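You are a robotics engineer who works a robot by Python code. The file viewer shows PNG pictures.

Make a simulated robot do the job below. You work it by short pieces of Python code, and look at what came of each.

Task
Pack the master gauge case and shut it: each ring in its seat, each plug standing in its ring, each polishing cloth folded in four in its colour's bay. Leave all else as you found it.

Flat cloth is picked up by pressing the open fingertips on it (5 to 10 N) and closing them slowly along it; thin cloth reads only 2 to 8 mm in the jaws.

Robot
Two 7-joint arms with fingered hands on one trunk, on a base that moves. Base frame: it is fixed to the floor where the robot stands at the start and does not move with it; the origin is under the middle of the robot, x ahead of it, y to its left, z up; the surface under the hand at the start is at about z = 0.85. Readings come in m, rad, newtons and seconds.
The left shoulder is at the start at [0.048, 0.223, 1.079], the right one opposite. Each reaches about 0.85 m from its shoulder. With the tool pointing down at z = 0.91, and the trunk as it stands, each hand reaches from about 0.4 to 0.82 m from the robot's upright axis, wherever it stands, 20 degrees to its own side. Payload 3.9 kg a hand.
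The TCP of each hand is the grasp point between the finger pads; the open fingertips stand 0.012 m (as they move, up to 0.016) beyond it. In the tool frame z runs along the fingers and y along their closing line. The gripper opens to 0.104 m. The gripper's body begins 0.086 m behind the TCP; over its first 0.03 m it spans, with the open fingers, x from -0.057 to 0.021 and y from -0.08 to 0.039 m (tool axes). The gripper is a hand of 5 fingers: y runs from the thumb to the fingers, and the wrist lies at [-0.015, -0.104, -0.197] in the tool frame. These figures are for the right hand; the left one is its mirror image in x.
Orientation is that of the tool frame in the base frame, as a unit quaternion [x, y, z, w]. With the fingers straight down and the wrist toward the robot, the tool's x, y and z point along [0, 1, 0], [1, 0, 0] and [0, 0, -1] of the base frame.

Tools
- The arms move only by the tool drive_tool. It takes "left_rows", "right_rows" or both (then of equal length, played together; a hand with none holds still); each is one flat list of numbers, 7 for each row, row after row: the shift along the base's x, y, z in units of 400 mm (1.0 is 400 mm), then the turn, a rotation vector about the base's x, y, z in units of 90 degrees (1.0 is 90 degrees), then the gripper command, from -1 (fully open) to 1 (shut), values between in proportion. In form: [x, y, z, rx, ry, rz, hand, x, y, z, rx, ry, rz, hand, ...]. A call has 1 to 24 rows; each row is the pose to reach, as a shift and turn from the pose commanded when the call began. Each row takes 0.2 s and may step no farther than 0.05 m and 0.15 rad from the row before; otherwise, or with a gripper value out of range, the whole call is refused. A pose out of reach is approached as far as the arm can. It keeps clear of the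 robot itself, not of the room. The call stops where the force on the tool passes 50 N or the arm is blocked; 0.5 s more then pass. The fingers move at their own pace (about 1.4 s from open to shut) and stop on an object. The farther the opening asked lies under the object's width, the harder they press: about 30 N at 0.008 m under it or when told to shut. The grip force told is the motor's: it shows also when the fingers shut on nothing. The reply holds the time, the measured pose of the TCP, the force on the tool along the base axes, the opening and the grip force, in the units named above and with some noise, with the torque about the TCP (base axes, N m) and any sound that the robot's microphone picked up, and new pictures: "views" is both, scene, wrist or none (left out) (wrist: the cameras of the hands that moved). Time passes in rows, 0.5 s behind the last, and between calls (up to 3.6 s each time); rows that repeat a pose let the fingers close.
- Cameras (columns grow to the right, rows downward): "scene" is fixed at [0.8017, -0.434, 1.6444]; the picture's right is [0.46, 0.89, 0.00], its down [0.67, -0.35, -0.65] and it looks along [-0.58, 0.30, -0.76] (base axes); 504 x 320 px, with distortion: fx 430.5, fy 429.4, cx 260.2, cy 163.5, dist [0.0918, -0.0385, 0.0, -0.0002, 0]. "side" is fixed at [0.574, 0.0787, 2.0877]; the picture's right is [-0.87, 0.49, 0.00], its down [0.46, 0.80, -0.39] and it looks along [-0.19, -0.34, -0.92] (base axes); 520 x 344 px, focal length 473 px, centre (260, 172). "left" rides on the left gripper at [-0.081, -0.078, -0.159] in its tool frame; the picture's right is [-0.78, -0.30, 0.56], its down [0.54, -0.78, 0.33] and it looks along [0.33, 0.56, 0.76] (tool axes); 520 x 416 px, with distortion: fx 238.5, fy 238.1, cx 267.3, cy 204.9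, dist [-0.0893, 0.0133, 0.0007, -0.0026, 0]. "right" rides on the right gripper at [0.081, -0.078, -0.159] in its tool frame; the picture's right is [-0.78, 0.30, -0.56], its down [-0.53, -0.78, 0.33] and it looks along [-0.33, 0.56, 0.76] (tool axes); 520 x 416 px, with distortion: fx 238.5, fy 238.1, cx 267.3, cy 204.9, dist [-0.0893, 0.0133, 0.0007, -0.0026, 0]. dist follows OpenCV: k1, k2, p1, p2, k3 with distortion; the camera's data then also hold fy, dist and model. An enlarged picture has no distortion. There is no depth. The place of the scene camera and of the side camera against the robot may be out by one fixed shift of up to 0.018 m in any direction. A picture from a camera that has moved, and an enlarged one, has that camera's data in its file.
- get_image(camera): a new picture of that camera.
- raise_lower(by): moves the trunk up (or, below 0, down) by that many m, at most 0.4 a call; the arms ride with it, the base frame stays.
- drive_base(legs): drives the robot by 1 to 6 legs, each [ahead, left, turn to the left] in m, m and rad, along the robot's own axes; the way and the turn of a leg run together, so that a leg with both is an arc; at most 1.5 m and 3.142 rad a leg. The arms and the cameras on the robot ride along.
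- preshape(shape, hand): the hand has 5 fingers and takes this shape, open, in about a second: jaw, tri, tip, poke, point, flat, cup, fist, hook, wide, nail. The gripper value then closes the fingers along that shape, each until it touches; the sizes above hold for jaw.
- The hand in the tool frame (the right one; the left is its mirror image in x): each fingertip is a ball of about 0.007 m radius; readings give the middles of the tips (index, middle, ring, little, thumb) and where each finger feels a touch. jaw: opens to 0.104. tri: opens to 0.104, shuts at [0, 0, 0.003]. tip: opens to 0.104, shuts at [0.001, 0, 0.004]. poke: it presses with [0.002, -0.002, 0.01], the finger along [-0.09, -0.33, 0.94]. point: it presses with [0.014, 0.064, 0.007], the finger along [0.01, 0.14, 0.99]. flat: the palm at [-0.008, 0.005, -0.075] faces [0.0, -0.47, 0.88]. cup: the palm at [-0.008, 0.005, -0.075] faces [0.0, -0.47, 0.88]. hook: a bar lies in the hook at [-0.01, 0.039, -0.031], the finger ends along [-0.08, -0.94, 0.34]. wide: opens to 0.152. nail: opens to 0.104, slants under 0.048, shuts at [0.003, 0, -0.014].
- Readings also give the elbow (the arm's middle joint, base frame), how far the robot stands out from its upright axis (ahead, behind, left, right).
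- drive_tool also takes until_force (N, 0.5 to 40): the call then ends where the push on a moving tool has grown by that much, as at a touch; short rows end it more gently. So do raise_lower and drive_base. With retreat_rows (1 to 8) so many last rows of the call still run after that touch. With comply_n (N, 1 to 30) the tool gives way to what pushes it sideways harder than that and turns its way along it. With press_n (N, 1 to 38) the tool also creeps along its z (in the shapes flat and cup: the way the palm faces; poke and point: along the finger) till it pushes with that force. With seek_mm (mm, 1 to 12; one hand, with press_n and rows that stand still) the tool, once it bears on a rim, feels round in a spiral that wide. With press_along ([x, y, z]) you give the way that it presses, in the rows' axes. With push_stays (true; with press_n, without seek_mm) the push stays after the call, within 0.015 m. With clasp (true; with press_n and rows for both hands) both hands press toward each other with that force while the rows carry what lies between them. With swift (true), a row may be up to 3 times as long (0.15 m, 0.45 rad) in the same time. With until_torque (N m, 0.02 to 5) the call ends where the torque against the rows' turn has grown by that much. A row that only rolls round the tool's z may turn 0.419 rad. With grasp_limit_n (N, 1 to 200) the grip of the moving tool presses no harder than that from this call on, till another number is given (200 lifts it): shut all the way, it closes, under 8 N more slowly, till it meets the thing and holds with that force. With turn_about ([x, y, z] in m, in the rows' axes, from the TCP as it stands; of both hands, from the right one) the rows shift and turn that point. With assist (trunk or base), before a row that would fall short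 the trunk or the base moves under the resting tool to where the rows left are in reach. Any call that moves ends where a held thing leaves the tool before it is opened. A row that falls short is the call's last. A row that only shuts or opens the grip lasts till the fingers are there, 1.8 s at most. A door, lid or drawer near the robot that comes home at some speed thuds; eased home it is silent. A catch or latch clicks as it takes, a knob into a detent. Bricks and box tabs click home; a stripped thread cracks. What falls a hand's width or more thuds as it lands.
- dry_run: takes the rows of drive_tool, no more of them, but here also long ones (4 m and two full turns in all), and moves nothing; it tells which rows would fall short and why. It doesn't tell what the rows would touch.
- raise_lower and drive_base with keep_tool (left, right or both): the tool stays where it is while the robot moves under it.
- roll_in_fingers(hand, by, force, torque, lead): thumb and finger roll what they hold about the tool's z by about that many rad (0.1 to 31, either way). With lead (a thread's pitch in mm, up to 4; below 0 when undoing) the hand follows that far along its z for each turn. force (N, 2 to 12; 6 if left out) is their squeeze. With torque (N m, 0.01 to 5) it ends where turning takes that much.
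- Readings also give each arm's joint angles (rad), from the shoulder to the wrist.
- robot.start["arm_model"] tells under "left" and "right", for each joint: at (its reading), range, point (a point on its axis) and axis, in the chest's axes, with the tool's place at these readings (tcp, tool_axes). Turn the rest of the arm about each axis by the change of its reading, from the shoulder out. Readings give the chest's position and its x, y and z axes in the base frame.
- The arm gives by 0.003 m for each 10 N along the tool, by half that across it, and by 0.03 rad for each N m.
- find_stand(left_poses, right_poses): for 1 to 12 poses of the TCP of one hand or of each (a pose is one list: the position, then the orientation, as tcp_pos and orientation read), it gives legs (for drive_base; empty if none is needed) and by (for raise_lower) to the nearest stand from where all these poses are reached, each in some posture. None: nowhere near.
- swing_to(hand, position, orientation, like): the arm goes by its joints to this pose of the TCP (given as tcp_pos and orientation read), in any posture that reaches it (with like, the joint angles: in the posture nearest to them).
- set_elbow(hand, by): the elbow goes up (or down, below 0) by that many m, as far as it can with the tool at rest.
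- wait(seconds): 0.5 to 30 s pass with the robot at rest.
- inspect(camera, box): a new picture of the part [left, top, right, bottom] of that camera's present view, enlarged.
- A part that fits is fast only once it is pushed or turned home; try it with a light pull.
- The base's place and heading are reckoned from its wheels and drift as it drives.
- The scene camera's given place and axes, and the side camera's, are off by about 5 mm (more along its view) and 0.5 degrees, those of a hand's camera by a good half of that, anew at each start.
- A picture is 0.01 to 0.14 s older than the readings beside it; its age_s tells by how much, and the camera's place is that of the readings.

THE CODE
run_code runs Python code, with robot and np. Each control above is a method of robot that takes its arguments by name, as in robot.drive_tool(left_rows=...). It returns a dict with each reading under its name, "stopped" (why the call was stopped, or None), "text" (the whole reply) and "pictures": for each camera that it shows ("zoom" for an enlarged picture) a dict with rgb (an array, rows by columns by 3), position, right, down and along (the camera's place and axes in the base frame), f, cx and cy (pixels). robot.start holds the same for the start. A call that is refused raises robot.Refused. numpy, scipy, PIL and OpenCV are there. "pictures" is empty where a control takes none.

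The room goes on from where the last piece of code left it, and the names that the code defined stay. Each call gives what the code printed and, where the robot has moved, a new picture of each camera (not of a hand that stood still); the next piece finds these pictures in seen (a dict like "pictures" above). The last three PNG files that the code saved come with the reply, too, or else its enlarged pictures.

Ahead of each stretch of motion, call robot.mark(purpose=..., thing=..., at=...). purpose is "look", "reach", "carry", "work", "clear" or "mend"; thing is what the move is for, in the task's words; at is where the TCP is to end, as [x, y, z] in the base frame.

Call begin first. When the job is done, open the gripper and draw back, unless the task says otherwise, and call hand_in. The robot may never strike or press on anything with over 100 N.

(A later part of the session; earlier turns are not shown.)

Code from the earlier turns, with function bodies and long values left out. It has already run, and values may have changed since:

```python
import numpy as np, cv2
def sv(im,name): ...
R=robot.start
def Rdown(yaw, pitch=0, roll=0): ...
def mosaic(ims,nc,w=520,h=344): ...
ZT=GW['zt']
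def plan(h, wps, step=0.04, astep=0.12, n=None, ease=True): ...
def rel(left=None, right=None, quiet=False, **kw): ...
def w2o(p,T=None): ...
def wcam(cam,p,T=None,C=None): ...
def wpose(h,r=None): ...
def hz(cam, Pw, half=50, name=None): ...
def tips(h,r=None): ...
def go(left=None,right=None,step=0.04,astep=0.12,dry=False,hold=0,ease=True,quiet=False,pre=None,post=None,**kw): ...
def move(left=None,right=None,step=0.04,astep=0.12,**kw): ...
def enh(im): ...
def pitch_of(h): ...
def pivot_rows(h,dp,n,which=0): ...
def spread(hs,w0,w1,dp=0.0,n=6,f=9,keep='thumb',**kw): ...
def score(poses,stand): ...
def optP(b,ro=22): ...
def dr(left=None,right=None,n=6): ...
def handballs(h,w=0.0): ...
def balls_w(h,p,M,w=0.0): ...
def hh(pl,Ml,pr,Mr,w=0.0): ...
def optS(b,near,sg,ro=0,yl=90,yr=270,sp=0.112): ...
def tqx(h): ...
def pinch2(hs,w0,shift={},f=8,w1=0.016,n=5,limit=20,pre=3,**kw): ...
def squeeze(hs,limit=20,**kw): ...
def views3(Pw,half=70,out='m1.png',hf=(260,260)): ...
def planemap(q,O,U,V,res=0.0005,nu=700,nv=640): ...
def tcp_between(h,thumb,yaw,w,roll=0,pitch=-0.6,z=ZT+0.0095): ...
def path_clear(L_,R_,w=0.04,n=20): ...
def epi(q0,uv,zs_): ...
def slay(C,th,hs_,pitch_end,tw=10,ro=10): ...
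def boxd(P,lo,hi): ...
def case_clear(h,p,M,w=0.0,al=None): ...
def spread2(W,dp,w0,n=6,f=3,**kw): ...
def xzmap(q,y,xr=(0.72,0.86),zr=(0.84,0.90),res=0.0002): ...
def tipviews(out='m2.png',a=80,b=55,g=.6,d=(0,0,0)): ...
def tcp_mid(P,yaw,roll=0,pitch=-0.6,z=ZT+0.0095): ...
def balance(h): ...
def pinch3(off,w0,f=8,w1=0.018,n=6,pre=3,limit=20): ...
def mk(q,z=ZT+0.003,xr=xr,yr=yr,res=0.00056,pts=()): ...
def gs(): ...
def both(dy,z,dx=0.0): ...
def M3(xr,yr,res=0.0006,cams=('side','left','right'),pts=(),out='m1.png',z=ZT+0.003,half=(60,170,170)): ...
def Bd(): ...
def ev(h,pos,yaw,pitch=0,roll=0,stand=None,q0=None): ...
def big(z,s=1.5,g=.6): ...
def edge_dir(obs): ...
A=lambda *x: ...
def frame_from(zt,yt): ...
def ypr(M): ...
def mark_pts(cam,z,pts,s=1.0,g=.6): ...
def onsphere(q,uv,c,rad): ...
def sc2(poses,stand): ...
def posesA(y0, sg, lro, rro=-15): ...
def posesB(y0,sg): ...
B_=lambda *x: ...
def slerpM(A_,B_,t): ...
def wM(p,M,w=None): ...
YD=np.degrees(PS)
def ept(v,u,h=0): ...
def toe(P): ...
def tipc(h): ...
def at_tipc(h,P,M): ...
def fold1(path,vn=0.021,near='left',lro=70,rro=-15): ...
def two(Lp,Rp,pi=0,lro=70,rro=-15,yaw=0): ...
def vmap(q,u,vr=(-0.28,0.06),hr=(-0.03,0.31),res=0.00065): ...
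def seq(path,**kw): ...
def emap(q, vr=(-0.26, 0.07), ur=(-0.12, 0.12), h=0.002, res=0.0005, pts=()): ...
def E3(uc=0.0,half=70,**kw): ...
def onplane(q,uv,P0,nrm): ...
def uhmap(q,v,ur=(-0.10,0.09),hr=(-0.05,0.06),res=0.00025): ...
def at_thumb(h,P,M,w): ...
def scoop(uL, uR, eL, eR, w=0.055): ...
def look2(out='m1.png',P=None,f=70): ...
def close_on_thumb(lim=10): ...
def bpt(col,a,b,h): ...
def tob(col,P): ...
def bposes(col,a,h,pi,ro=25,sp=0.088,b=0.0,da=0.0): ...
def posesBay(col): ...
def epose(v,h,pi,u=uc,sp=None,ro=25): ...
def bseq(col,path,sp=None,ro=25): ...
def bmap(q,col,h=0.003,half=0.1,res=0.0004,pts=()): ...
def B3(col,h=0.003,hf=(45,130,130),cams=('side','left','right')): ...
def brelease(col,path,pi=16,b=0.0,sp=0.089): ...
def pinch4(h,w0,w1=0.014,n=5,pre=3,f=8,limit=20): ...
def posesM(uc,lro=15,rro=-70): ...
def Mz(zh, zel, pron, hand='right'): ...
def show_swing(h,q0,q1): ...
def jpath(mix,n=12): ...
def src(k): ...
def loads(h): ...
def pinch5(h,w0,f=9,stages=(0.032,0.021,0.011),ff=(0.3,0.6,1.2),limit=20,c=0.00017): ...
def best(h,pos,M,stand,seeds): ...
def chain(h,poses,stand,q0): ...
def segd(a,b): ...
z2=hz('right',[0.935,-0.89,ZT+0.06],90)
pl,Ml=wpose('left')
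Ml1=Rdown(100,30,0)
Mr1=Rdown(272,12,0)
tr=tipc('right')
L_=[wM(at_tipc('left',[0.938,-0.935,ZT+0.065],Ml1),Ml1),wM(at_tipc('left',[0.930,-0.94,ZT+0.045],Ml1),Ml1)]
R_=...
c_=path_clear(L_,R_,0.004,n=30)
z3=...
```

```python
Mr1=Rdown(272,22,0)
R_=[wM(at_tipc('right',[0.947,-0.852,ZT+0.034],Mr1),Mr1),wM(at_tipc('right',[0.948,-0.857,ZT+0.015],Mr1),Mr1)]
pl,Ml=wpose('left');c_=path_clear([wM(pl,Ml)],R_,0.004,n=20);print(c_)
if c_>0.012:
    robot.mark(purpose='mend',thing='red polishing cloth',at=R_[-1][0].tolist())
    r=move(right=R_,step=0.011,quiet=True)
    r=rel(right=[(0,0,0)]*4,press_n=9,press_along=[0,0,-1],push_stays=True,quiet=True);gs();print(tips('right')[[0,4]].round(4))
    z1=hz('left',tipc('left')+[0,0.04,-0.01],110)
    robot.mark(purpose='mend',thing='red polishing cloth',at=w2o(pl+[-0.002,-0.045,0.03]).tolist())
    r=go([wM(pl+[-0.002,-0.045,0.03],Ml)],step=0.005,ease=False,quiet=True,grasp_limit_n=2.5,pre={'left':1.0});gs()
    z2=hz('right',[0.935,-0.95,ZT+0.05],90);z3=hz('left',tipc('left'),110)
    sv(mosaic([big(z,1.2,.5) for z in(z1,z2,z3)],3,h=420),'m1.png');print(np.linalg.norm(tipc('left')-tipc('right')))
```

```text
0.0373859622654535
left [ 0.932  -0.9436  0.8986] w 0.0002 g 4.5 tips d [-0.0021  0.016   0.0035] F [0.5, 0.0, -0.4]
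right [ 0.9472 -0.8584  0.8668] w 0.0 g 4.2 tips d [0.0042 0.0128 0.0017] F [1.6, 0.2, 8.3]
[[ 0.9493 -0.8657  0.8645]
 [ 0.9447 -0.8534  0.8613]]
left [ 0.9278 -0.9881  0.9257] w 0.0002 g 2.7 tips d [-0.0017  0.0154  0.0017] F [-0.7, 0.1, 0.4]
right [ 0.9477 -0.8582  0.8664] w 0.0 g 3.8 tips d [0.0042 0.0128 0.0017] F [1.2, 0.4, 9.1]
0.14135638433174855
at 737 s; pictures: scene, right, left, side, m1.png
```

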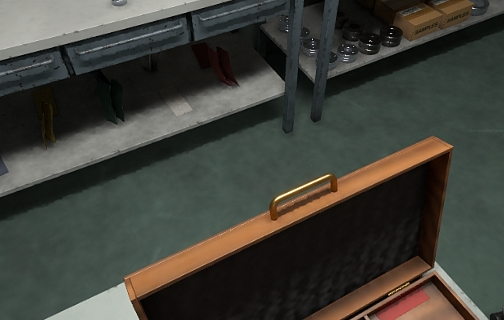

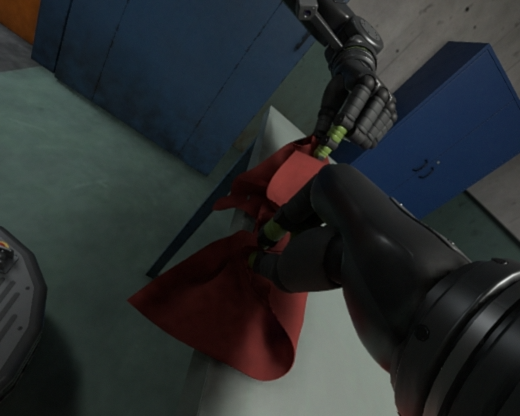

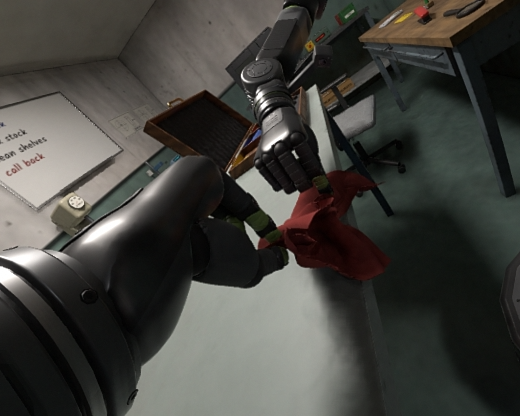

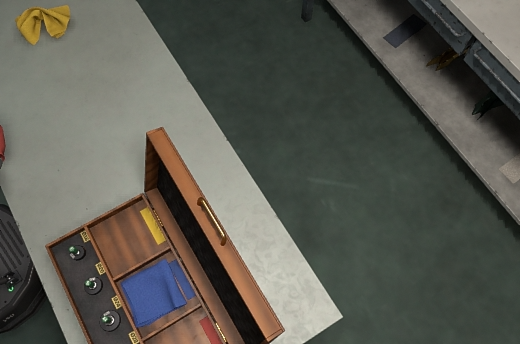

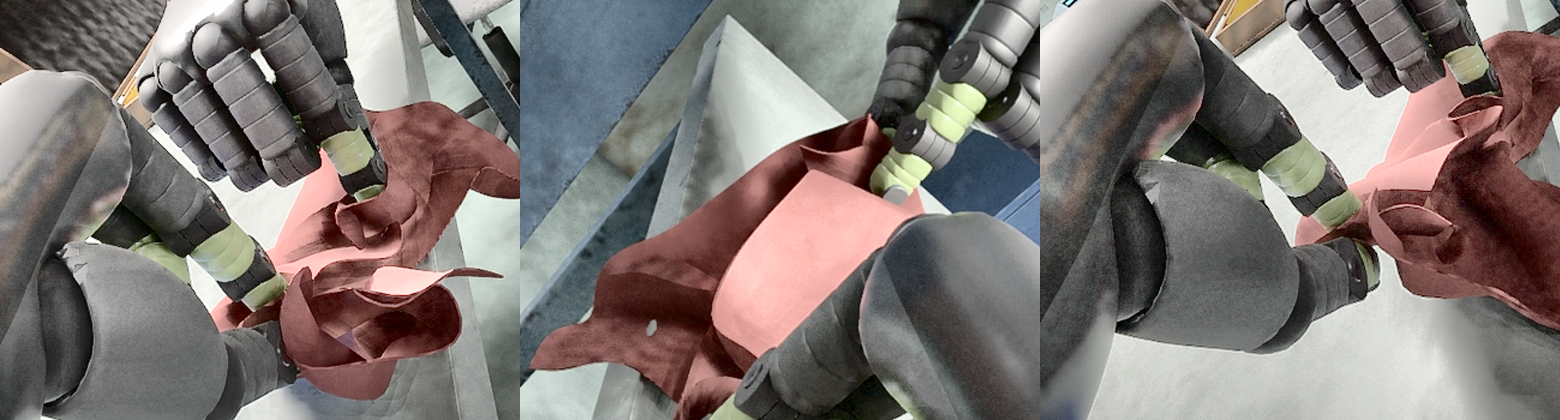

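```python
ub=0.155
def hp(h,P,o): M=Rdown(*o);return wM(at_tipc(h,P,M),M)
L_=[hp('left',[0.935,-0.975,ZT+0.13],(98,22,3)),hp('left',[0.955,-0.915,ZT+0.225],(95,12,10)),hp('left',[0.963,-0.83,ZT+0.285],(93,4,17)),hp('left',ept(0,ub,0.30),(90+YD,0,20))]
R_=[hp('right',[0.925,-0.835,ZT+0.085],(272,18,-2)),hp('right',[0.85,-0.785,ZT+0.20],(271,10,-7)),hp('right',[0.785,-0.76,ZT+0.28],(271,3,-12)),hp('right',ept(-0.2,ub,0.30),(270+YD,0,-15))]
a=plan('left',L_,n=20);b=plan('right',R_,n=20);print(np.linalg.norm(a[0]-b[0],axis=1).round(3))
c_=path_clear(L_,R_,0.004,n=30);print(c_,dr(L_,R_,n=16))
```

```text
[0.146 0.148 0.149 0.15  0.15  0.15  0.15  0.15  0.151 0.153 0.155 0.156
 0.158 0.16  0.163 0.167 0.174 0.182 0.191 0.201]
0.052246501026377526 every row is in reach
at 737 s; pictures: scene, side
```

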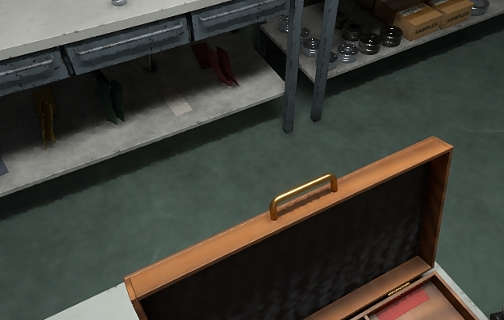

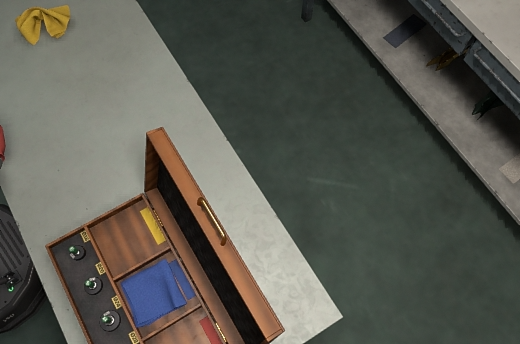

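```python
robot.mark(purpose='work',thing='red polishing cloth',at=L_[-1][0].tolist())
r=move(L_,R_,step=0.022,astep=0.08,quiet=True,grasp_limit_n=6);gs();print(toe(tipc('left')).round(3),toe(tipc('right')).round(3))
views3(ept(-0.1,ub,0.17),half=80,hf=(260,260))
```

```text
left [ 0.9621 -0.7439  1.1565] w 0.0002 g 6.1 tips d [-0.0018  0.0151  0.0021] F [0.0, 0.4, 0.7]
right [ 0.7606 -0.7494  1.1501] w 0.0 g 6.1 tips d [ 0.0047  0.0118 -0.0002] F [1.1, -0.2, -0.7]
[0.001 0.155 0.303] [-0.201  0.158  0.297]
at 743 s; pictures: scene, right, left, side, m1.png
```

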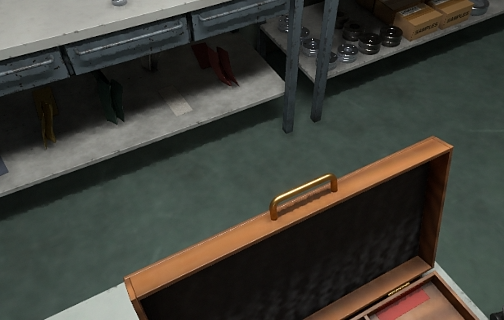

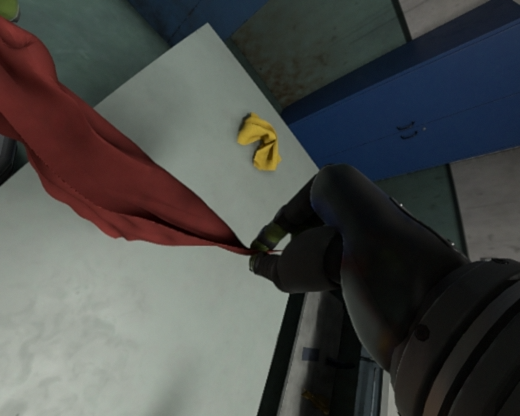

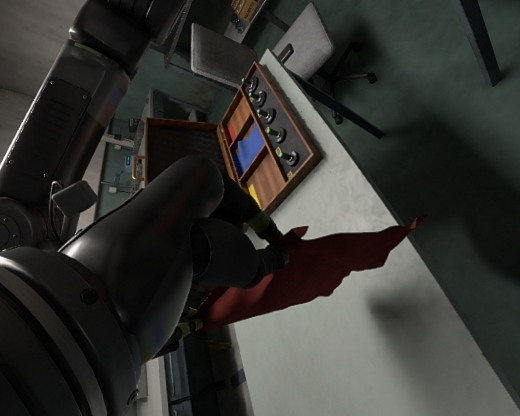

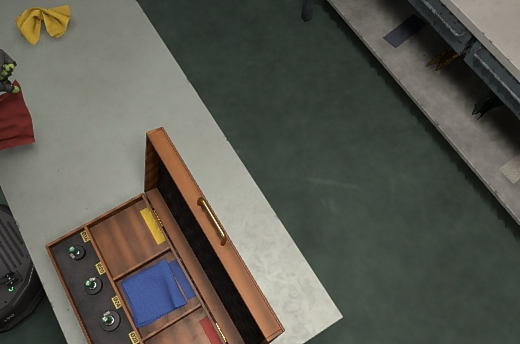

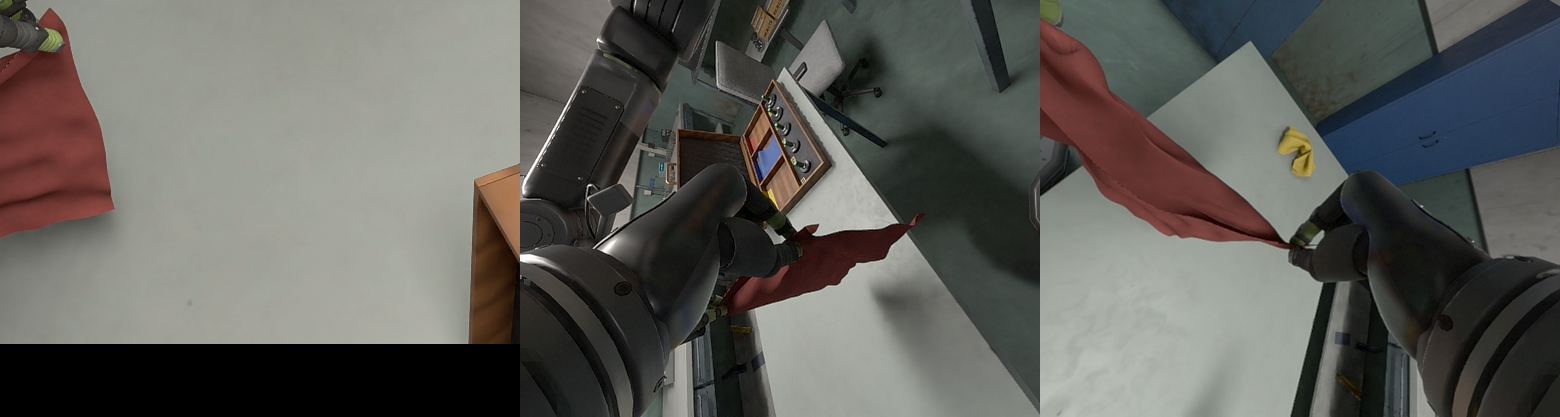

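```python
Q={c:wcam(c,robot.get_image(camera=c)['pictures'][c]) for c in('left','right')};Q['side']=wcam('side',hz('side',ept(-0.15,ub,0.17),70))
sv(np.hstack([vmap(Q[c],ub+0.002,hr=(0.0,0.34)) for c in('side','left','right')]),'m1.png')
zz=[hz('left',tipc('left'),60),hz('right',tipc('left'),70),hz('right',tipc('right'),50),hz('side',tipc('right'),14)]
sv(mosaic([big(z,1.2,.5) for z in zz],2,w=624,h=500),'m2.png')
```

```text
at 745 s; pictures: m1.png, m2.png
```

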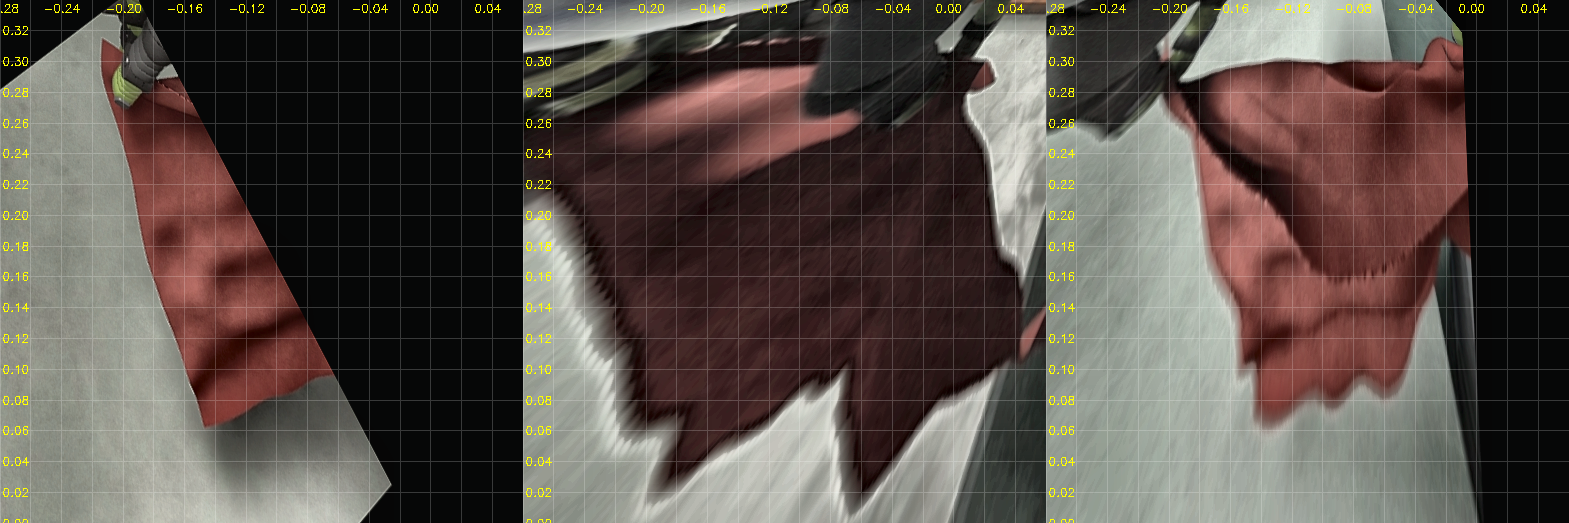

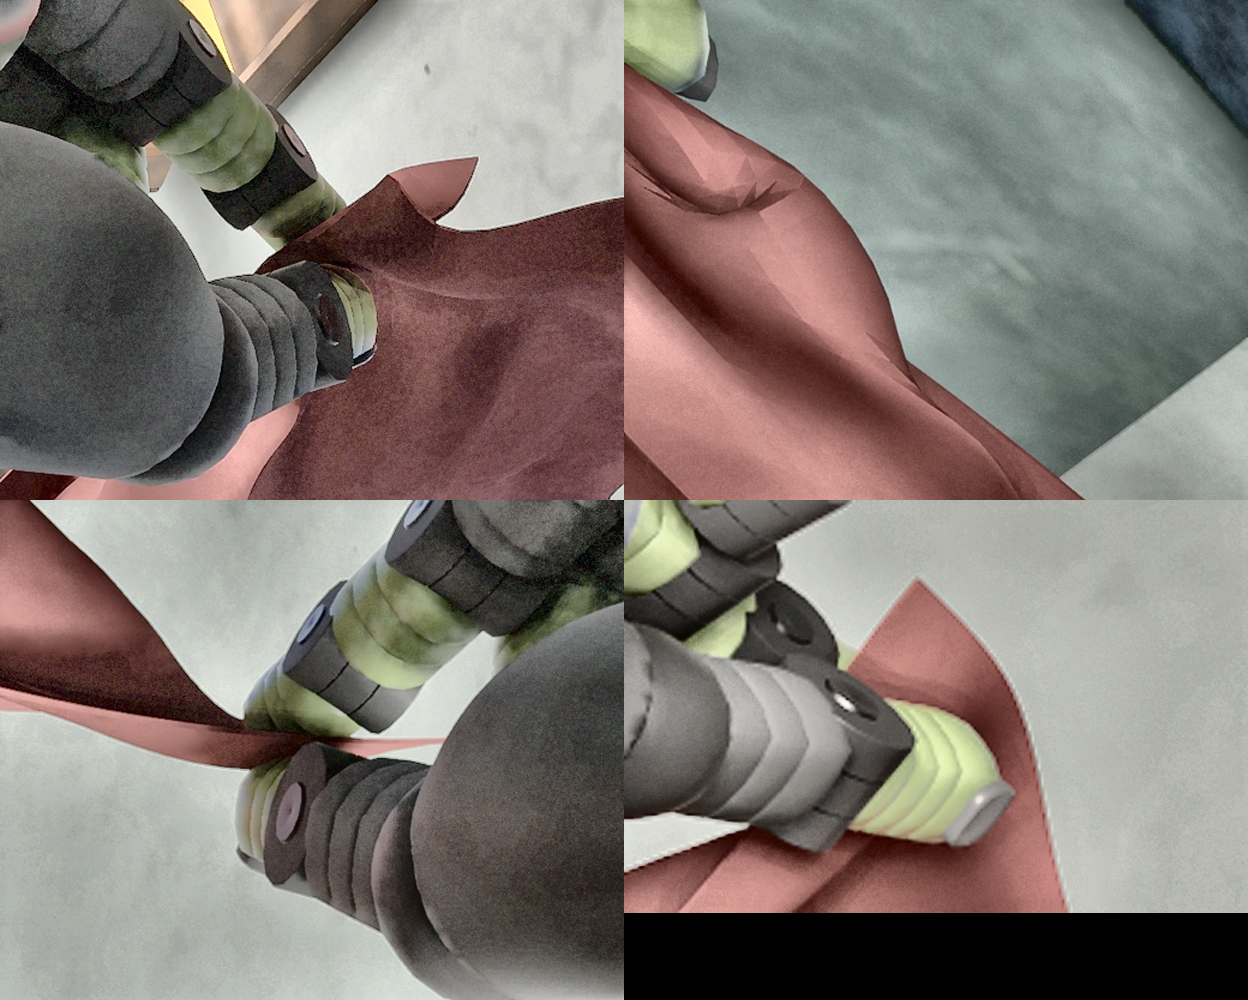

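```python
ub=0.035
qR=np.array(R['right_joint angles']);qL=np.array(R['left_joint angles'])
for v,u,h_,pi in((0.012,ub,0.24,0),(0.016,ub+0.128,0.11,0),(0.02,ub+0.06,0.021,40)):
    ev('left',ept(v,u,h_),90+YD,pi,20,q0=qL);ev('right',ept(v-0.215,u-0.02,h_),270+YD,-pi*0.8,-22,q0=qR)
L_=[hp('left',ept(0.008,0.10,0.272),(90+YD,0,20)),hp('left',ept(0.012,ub,0.243),(90+YD,0,20))]
R_=[hp('right',ept(-0.2,0.10,0.288),(270+YD,0,-18)),hp('right',ept(-0.201,ub,0.272),(270+YD,0,-20))]
robot.mark(purpose='work',thing='red polishing cloth',at=L_[-1][0].tolist())
r=move(L_,R_,step=0.016,quiet=True,grasp_limit_n=5);gs();print(toe(tipc('left')).round(3),toe(tipc('right')).round(3))
Q={c:wcam(c,robot.get_image(camera=c)['pictures'][c]) for c in('left','right')};Q['side']=wcam('side',hz('side',ept(-0.15,ub,0.1),70))
sv(np.hstack([vmap(Q[c],ub+0.002) for c in('side','left','right')]),'m1.png')
sv(mosaic([big(Q[c],1.2,.55) for c in('side','left','right')],3,h=416),'m2.png')
```

```text
left [ 0.975 -0.865  1.09 ] 91.48969026734014 0 20 | [ 1.41  0.54 -1.34  2.04  1.37 -1.06 -0.33] err 0.0 ext 0.364 self 0.162 lim 0.47 [ 1.13 -1.25  1.22]
right [ 0.761 -0.89   1.09 ] 271.48969026734017 0.0 -22 | [ 1.52  0.46 -1.45  1.33  1.59 -0.92 -0.72] err 0.0 ext 0.521 self 0.152 lim 0.87 [ 0.99 -0.54  1.25]
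left [ 0.976 -0.737  0.96 ] 91.48969026734014 0 20 | [ 1.21  0.17 -1.56  1.78  0.95 -0.92 -0.14] err 0.0 ext 0.427 self 0.124 lim 0.57 [ 1.09 -1.14  1.15]
right [ 0.761 -0.762  0.96 ] 271.48969026734017 0.0 -22 | [ 1.26  0.75 -1.45  1.41  1.66 -0.75 -1.04] err 0.0 ext 0.506 self 0.173 lim 1.1 [ 1.03 -0.45  1.19]
left [ 0.982 -0.805  0.871] 91.48969026734014 40 20 | [ 1.09  0.49 -1.98  1.59  0.83  0.39 -0.08] err 0.0001 ext 0.47 self 0.15 lim 0.59 [ 1.15 -1.23  1.12]
right [ 0.767 -0.83   0.871] 271.48969026734017 -32.0 -22 | [ 1.32  0.25 -1.75  1.07  1.24 -0.99 -0.68] err 0.0 ext 0.563 self 0.131 lim 0.65 [ 0.99 -0.6   1.18]
left [ 0.9758 -0.8653  1.095 ] w 0.0002 g 5.2 tips d [-0.0025  0.0146  0.0018] F [0.2, -0.4, -0.4]
right [ 0.764  -0.8723  1.1234] w 0.0 g 5.0 tips d [0.0053 0.012  0.0012] F [-0.3, 0.9, -0.5]
[0.012 0.033 0.241] [-0.2    0.034  0.27 ]
at 749 s; pictures: scene, right, left, side, m1.png, m2.png
```

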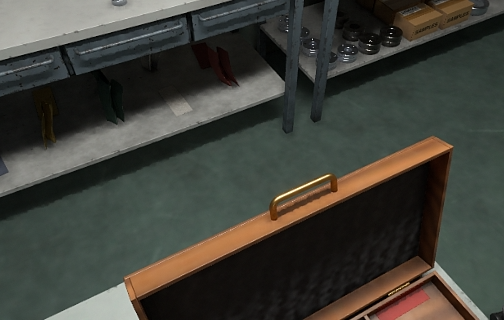

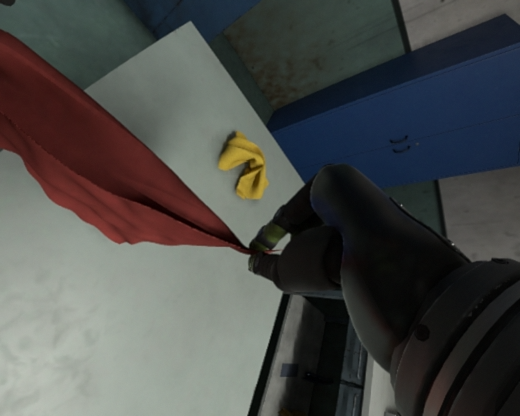

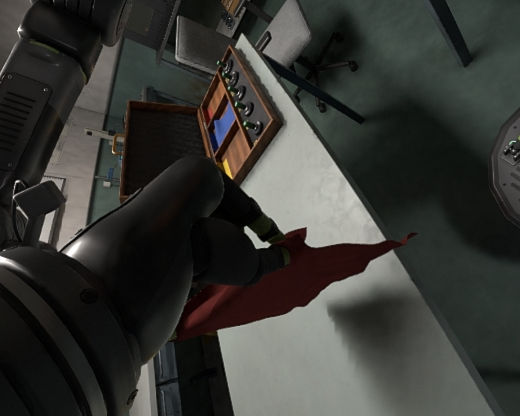

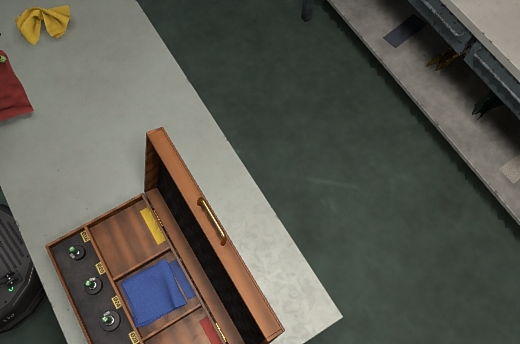

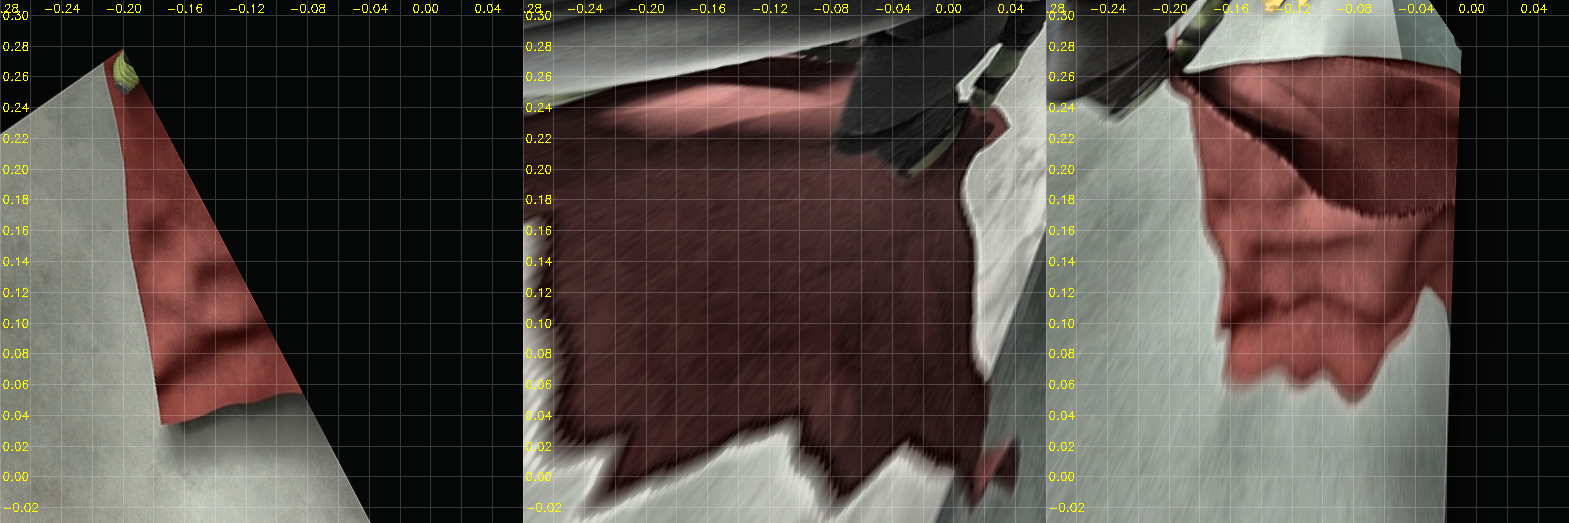

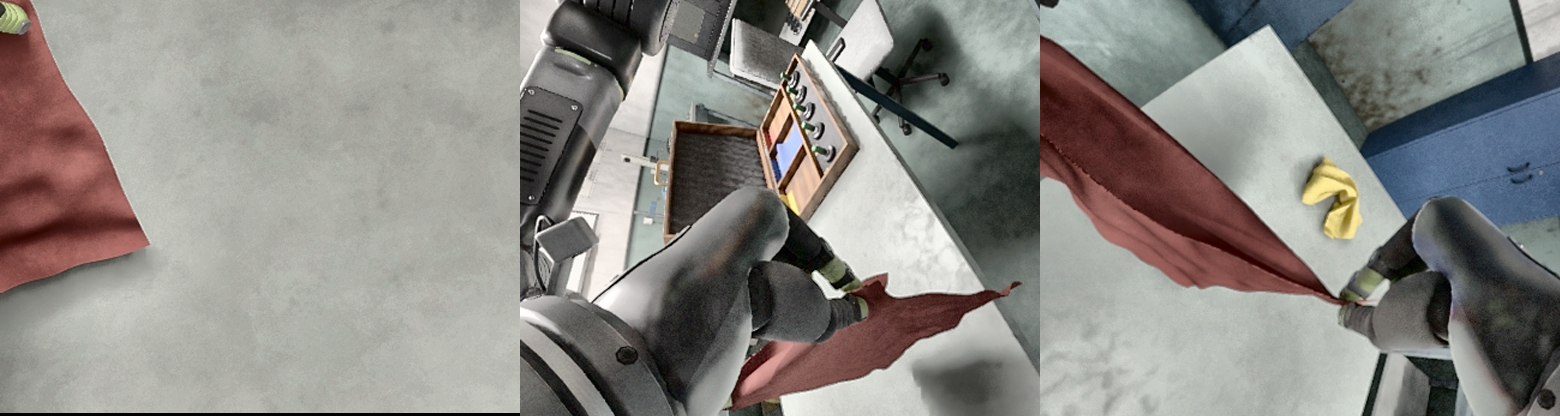

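```python
def fp(v,u,h,pi,dh=-0.029,du=0.0,lro=20,rro=-20,sp=0.2145):
    dv=np.sqrt(sp**2-dh**2-du**2)
    return hp('left',ept(v,u+du,h+dh),(90+YD,pi,lro)),hp('right',ept(v-dv,u,h),(270+YD,-pi*0.8,rro))
P_=[fp(0.012,ub,0.246,0),fp(0.013,ub+0.03,0.225,0),fp(0.015,ub+0.062,0.19,0,du=-0.004),fp(0.018,ub+0.126,0.122,0,du=-0.006)]
L_=[p[0] for p in P_];R_=[p[1] for p in P_]
robot.mark(purpose='work',thing='red polishing cloth',at=L_[-1][0].tolist())
r=move(L_,R_,step=0.016,quiet=True);print(toe(tipc('left')).round(3),toe(tipc('right')).round(3))
Q=E3(uc=0.1,half=70)
```

```text
[0.019 0.156 0.092] [-0.194  0.161  0.123]
at 754 s; pictures: scene, right, left, side, m1.png, m2.png
```

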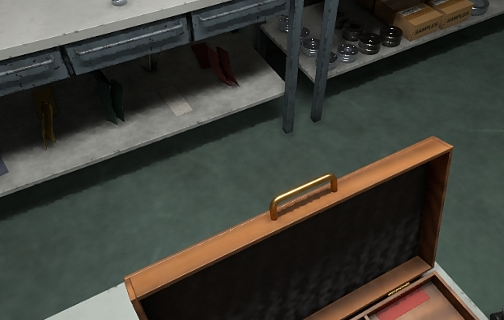

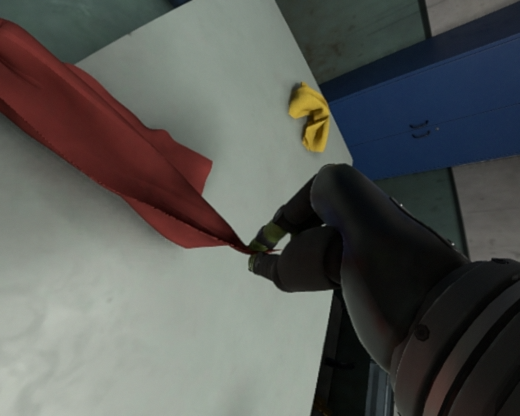

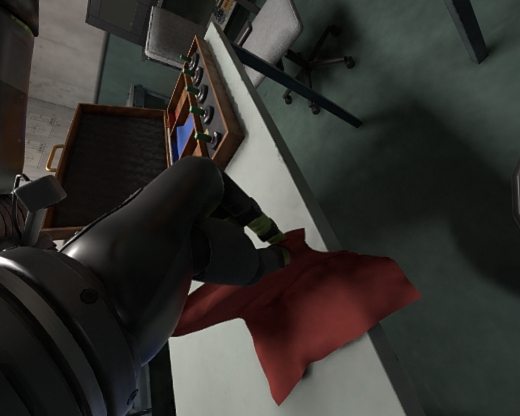

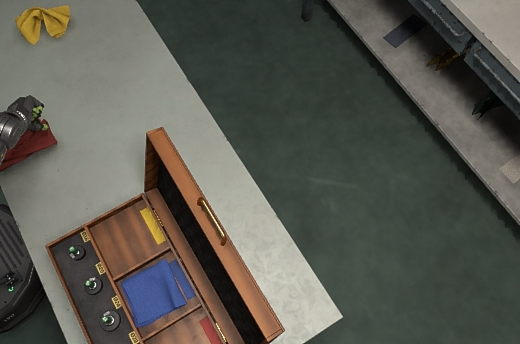

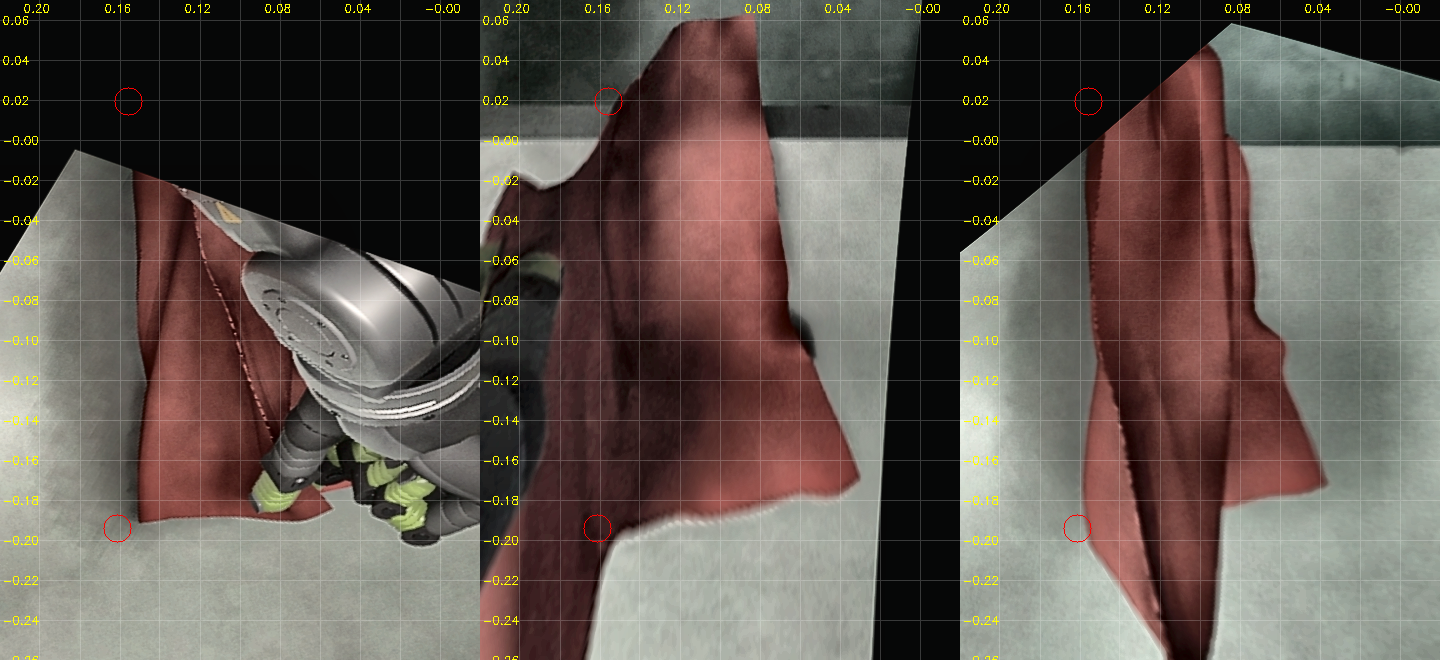

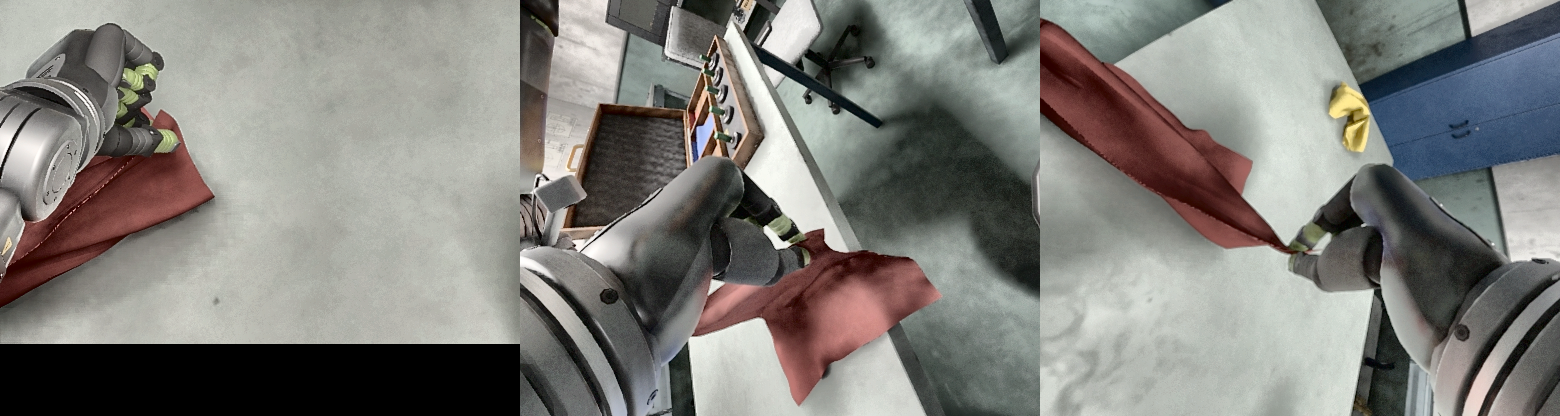

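```python
P_=[fp(0.017,0.20,0.121,0,du=-0.006),fp(0.016,0.236,0.118,0,du=-0.008)]
L_=[p[0] for p in P_];R_=[p[1] for p in P_]
robot.mark(purpose='work',thing='red polishing cloth',at=L_[-1][0].tolist())
r=move(L_,R_,step=0.012,quiet=True);print(toe(tipc('left')).round(3),toe(tipc('right')).round(3))
Q=E3(uc=0.14,half=70)
```

```text
[0.016 0.228 0.091] [-0.198  0.238  0.116]
at 758 s; pictures: scene, right, left, side, m1.png, m2.png
```

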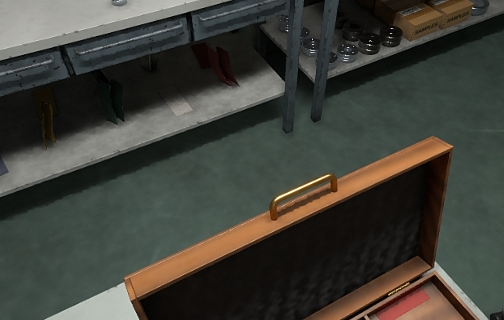

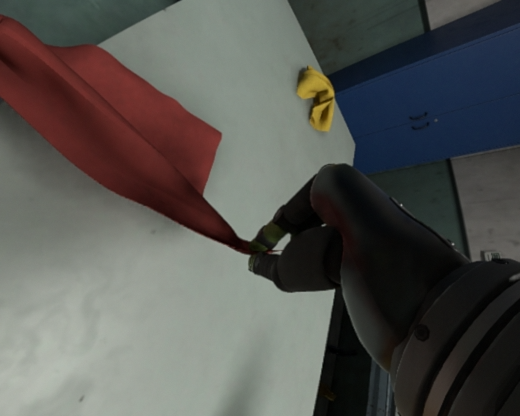

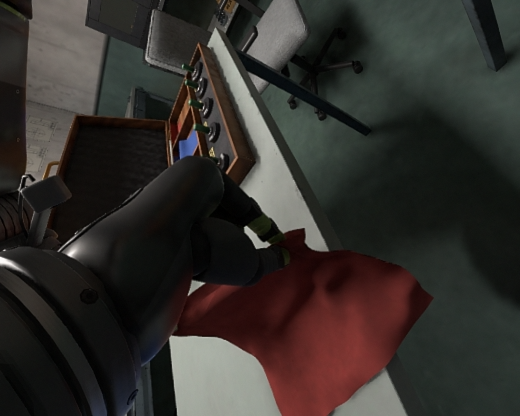

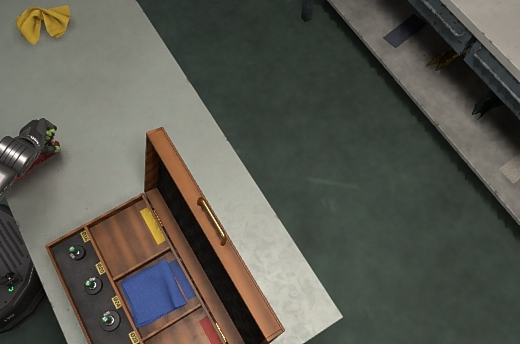

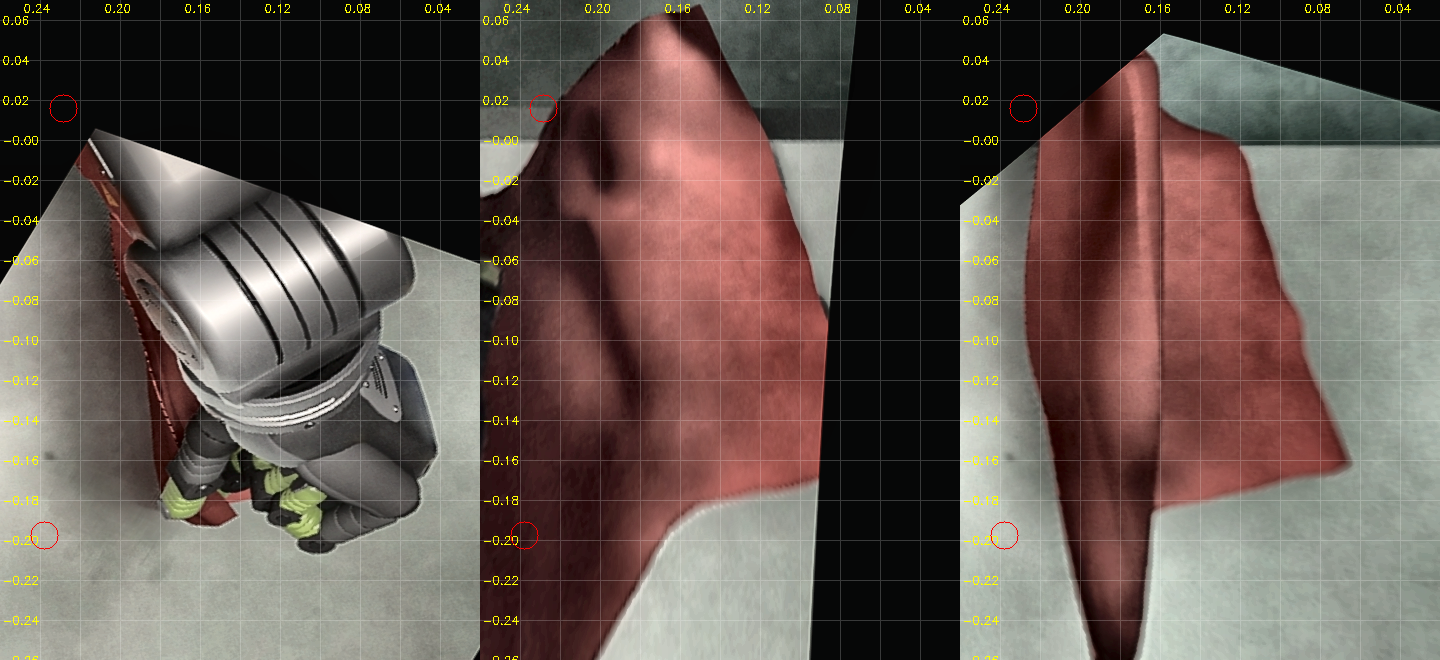

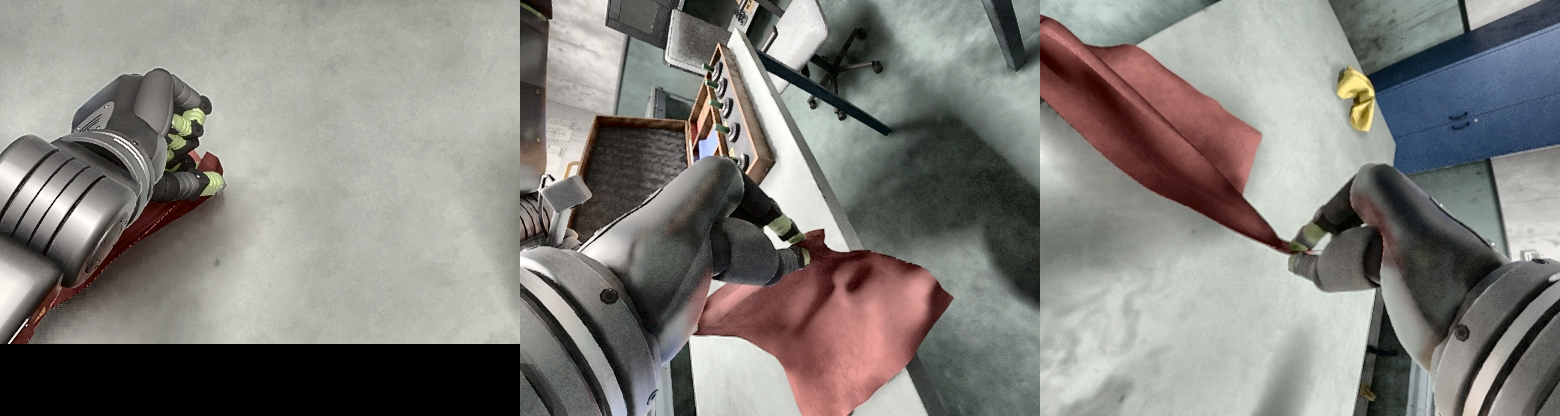

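```python
qL=np.array(R['left_joint angles']);print(qL,Bd())
def chain2(h,keys,stand,q0,n=6,verbose=True):
    q=np.array(q0);out=[]
    for (p0,M0),(p1,M1) in zip(keys[:-1],keys[1:]):
        worst=None
        for t in np.linspace(0,1,n+1)[1:]:
            d=best(h,np.array(p0)*(1-t)+np.array(p1)*t,slerpM(M0,M1,t),stand,[q]);q=d['q']
            if worst is None or d['lim']-100*d['err']<worst['lim']-100*worst['err']:worst=d
        out.append(d)
        if verbose:print('  ',np.round(toe(p1),3),d['q'].round(2),'err %.3f lim %.2f self %.2f ext %.2f | worst err %.3f lim %.2f'%(d['err'],d['lim'],d['self'],d['ext'],worst['err'],worst['lim']),d['pts'][3].round(2))
    return out
def Mth(zh,zel,pron): return Mz(zh,zel,pron,'left')
for uc_ in(0.1,0.0):
    print('(a) thumb on top, u',uc_)
    k0=(ept(0.02,uc_,0.02),Rdown(90+YD,0,20))
    chain2('left',[k0,(ept(0.06,uc_,0.0),Rdown(90+YD,-30,60)),(ept(0.04,uc_,-0.02),Rdown(90+YD,-60,80)),(ept(0.025,uc_,-0.01),Rdown(90+YD,-85,80))],Bd(),qL)
    print('(b) fingers on top then handshake, u',uc_)
    chain2('left',[k0,(ept(0.06,uc_,0.0),Rdown(140,45,10)),(ept(0.03,uc_,-0.02),Mth(195,0,90)),(ept(0.02,uc_-0.1,0.12),Mth(185,-15,45)),(ept(0.02,uc_-0.1,0.12),Rdown(270+YD,0,-65)),(ept(0.02,uc_-0.2,0.03),Rdown(270+YD,-25,-70))],Bd(),qL)
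```

```text
[ 1.147 -0.021 -1.559  1.632  0.857 -0.942 -0.105] (np.float64(1.356686853682425), np.float64(-0.8262704969751757), np.float64(-170.04977429729655))
(a) thumb on top, u 0.1
   [0.06 0.1  0.  ] [ 0.93  0.14 -1.96  1.9  -0.08 -1.31 -0.17] err 0.000 lim 0.54 self 0.11 ext 0.40 | worst err 0.000 lim 0.54 [ 1.14 -1.12  1.06]
   [ 0.04  0.1  -0.02] [ 0.99 -0.04 -2.19  1.7  -0.08 -1.44 -0.5 ] err 0.000 lim 0.36 self 0.09 ext 0.45 | worst err 0.000 lim 0.36 [ 1.12 -1.07  1.08]
   [ 0.025  0.1   -0.01 ] [ 1.02 -0.2  -2.2   1.54  0.19 -1.61 -0.84] err 0.000 lim 0.20 self 0.08 ext 0.48 | worst err 0.000 lim 0.20 [ 1.11 -1.01  1.09]
(b) fingers on top then handshake, u 0.1
   [0.06 0.1  0.  ] [-0.22  0.19 -0.74  1.82 -0.29 -0.1   0.16] err 0.000 lim 0.59 self 0.10 ext 0.42 | worst err 0.000 lim 0.59 [ 1.45 -1.09  0.94]
   [ 0.03  0.1  -0.02] [ 0.22 -0.4  -1.26  0.24  1.07  1.85 -0.7 ] err 0.009 lim 0.00 self 0.00 ext 0.63 | worst err 0.009 lim 0.00 [ 1.29 -0.92  0.98]
   [ 0.02 -0.    0.12] [ 0.04  0.09 -1.12  1.7   1.44  1.48 -0.85] err 0.000 lim 0.49 self 0.08 ext 0.45 | worst err 0.000 lim 0.14 [ 1.37 -1.06  0.94]
   [ 0.02 -0.    0.12] [-0.07 -0.16 -0.94  1.87  1.78  1.57 -0.68] err 0.000 lim 0.24 self 0.04 ext 0.41 | worst err 0.000 lim 0.24 [ 1.38 -0.98  0.94]
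   [ 0.02 -0.1   0.03] [-0.2   0.13 -0.68  1.97  2.19  1.23 -0.25] err 0.000 lim 0.53 self 0.09 ext 0.38 | worst err 0.000 lim 0.29 [ 1.44 -1.07  0.94]
(a) thumb on top, u 0.0
   [ 0.06 -0.    0.  ] [ 0.84  0.5  -1.86  2.08 -0.19 -1.17 -0.31] err 0.000 lim 0.43 self 0.14 ext 0.35 | worst err 0.000 lim 0.42 [ 1.19 -1.22  1.06]
   [ 0.04 -0.   -0.02] [ 0.9   0.34 -2.08  1.9  -0.3  -1.34 -0.65] err 0.000 lim 0.49 self 0.13 ext 0.40 | worst err 0.000 lim 0.46 [ 1.16 -1.18  1.06]
   [ 0.025 -0.    -0.01 ] [ 0.95  0.16 -2.09  1.79 -0.06 -1.61 -0.98] err 0.000 lim 0.40 self 0.11 ext 0.43 | worst err 0.000 lim 0.40 [ 1.14 -1.13  1.07]
(b) fingers on top then handshake, u 0.0
   [ 0.06 -0.    0.  ] [-0.21  0.46 -0.66  1.91  0.11 -0.01 -0.02] err 0.000 lim 0.60 self 0.14 ext 0.40 | worst err 0.000 lim 0.53 [ 1.45 -1.18  0.97]
   [ 0.03  0.   -0.02] [-0.06 -0.28 -0.31  0.71  0.12  1.56 -0.47] err 0.000 lim 0.12 self 0.02 ext 0.60 | worst err 0.000 lim 0.12 [ 1.37 -0.95  0.95]
   [ 0.02 -0.1   0.12] [-0.5  -0.36 -0.26  1.89  0.56  0.57 -0.25] err 0.000 lim 0.04 self 0.01 ext 0.40 | worst err 0.000 lim 0.04 [ 1.49 -0.91  0.99]
   [ 0.02 -0.1   0.12] [-0.43 -0.4  -0.46  2.09  1.71  0.9  -0.91] err 0.000 lim 0.00 self 0.00 ext 0.35 | worst err 0.000 lim 0.00 [ 1.47 -0.9   0.99]
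   [ 0.02 -0.2   0.03] [-0.39 -0.15 -0.11  2.06  2.44  0.75 -0.79] err 0.000 lim 0.25 self 0.05 ext 0.36 | worst err 0.000 lim 0.03 [ 1.48 -0.98  0.96]
at 758 s; pictures: none, as the robot has not moved
```

```python
ub=-0.08
P_=[fp(0.013,0.205,0.19,0,dh=-0.05,du=-0.006),fp(0.009,0.12,0.265,0,dh=-0.072),fp(0.006,0.0,0.275,0,dh=-0.078),fp(0.006,ub,0.268,0,dh=-0.078)]
L_=[p[0] for p in P_];R_=[p[1] for p in P_]
robot.mark(purpose='mend',thing='red polishing cloth',at=L_[-1][0].tolist())
r=move(L_,R_,step=0.022,quiet=True);gs();print(toe(tipc('left')).round(3),toe(tipc('right')).round(3))
Q={c:wcam(c,robot.get_image(camera=c)['pictures'][c]) for c in('left','right')}
sv(np.hstack([vmap(Q[c],ub+0.002) for c in('left','right')]),'m1.png')
sv(mosaic([big(Q[c],1.5,.55) for c in('left','right')],2,w=780,h=624),'m2.png')
```

```text
left [ 0.972  -0.9792  1.0443] w 0.0002 g 4.9 tips d [-0.0025  0.0146  0.0018] F [-1.2, -0.9, 0.0]
right [ 0.7734 -0.989   1.1233] w 0.0 g 4.9 tips d [0.0062 0.0123 0.0005] F [0.7, 0.4, -0.1]
[ 0.005 -0.081  0.19 ] [-0.194 -0.082  0.27 ]
at 764 s; pictures: scene, right, left, side, m1.png, m2.png
```

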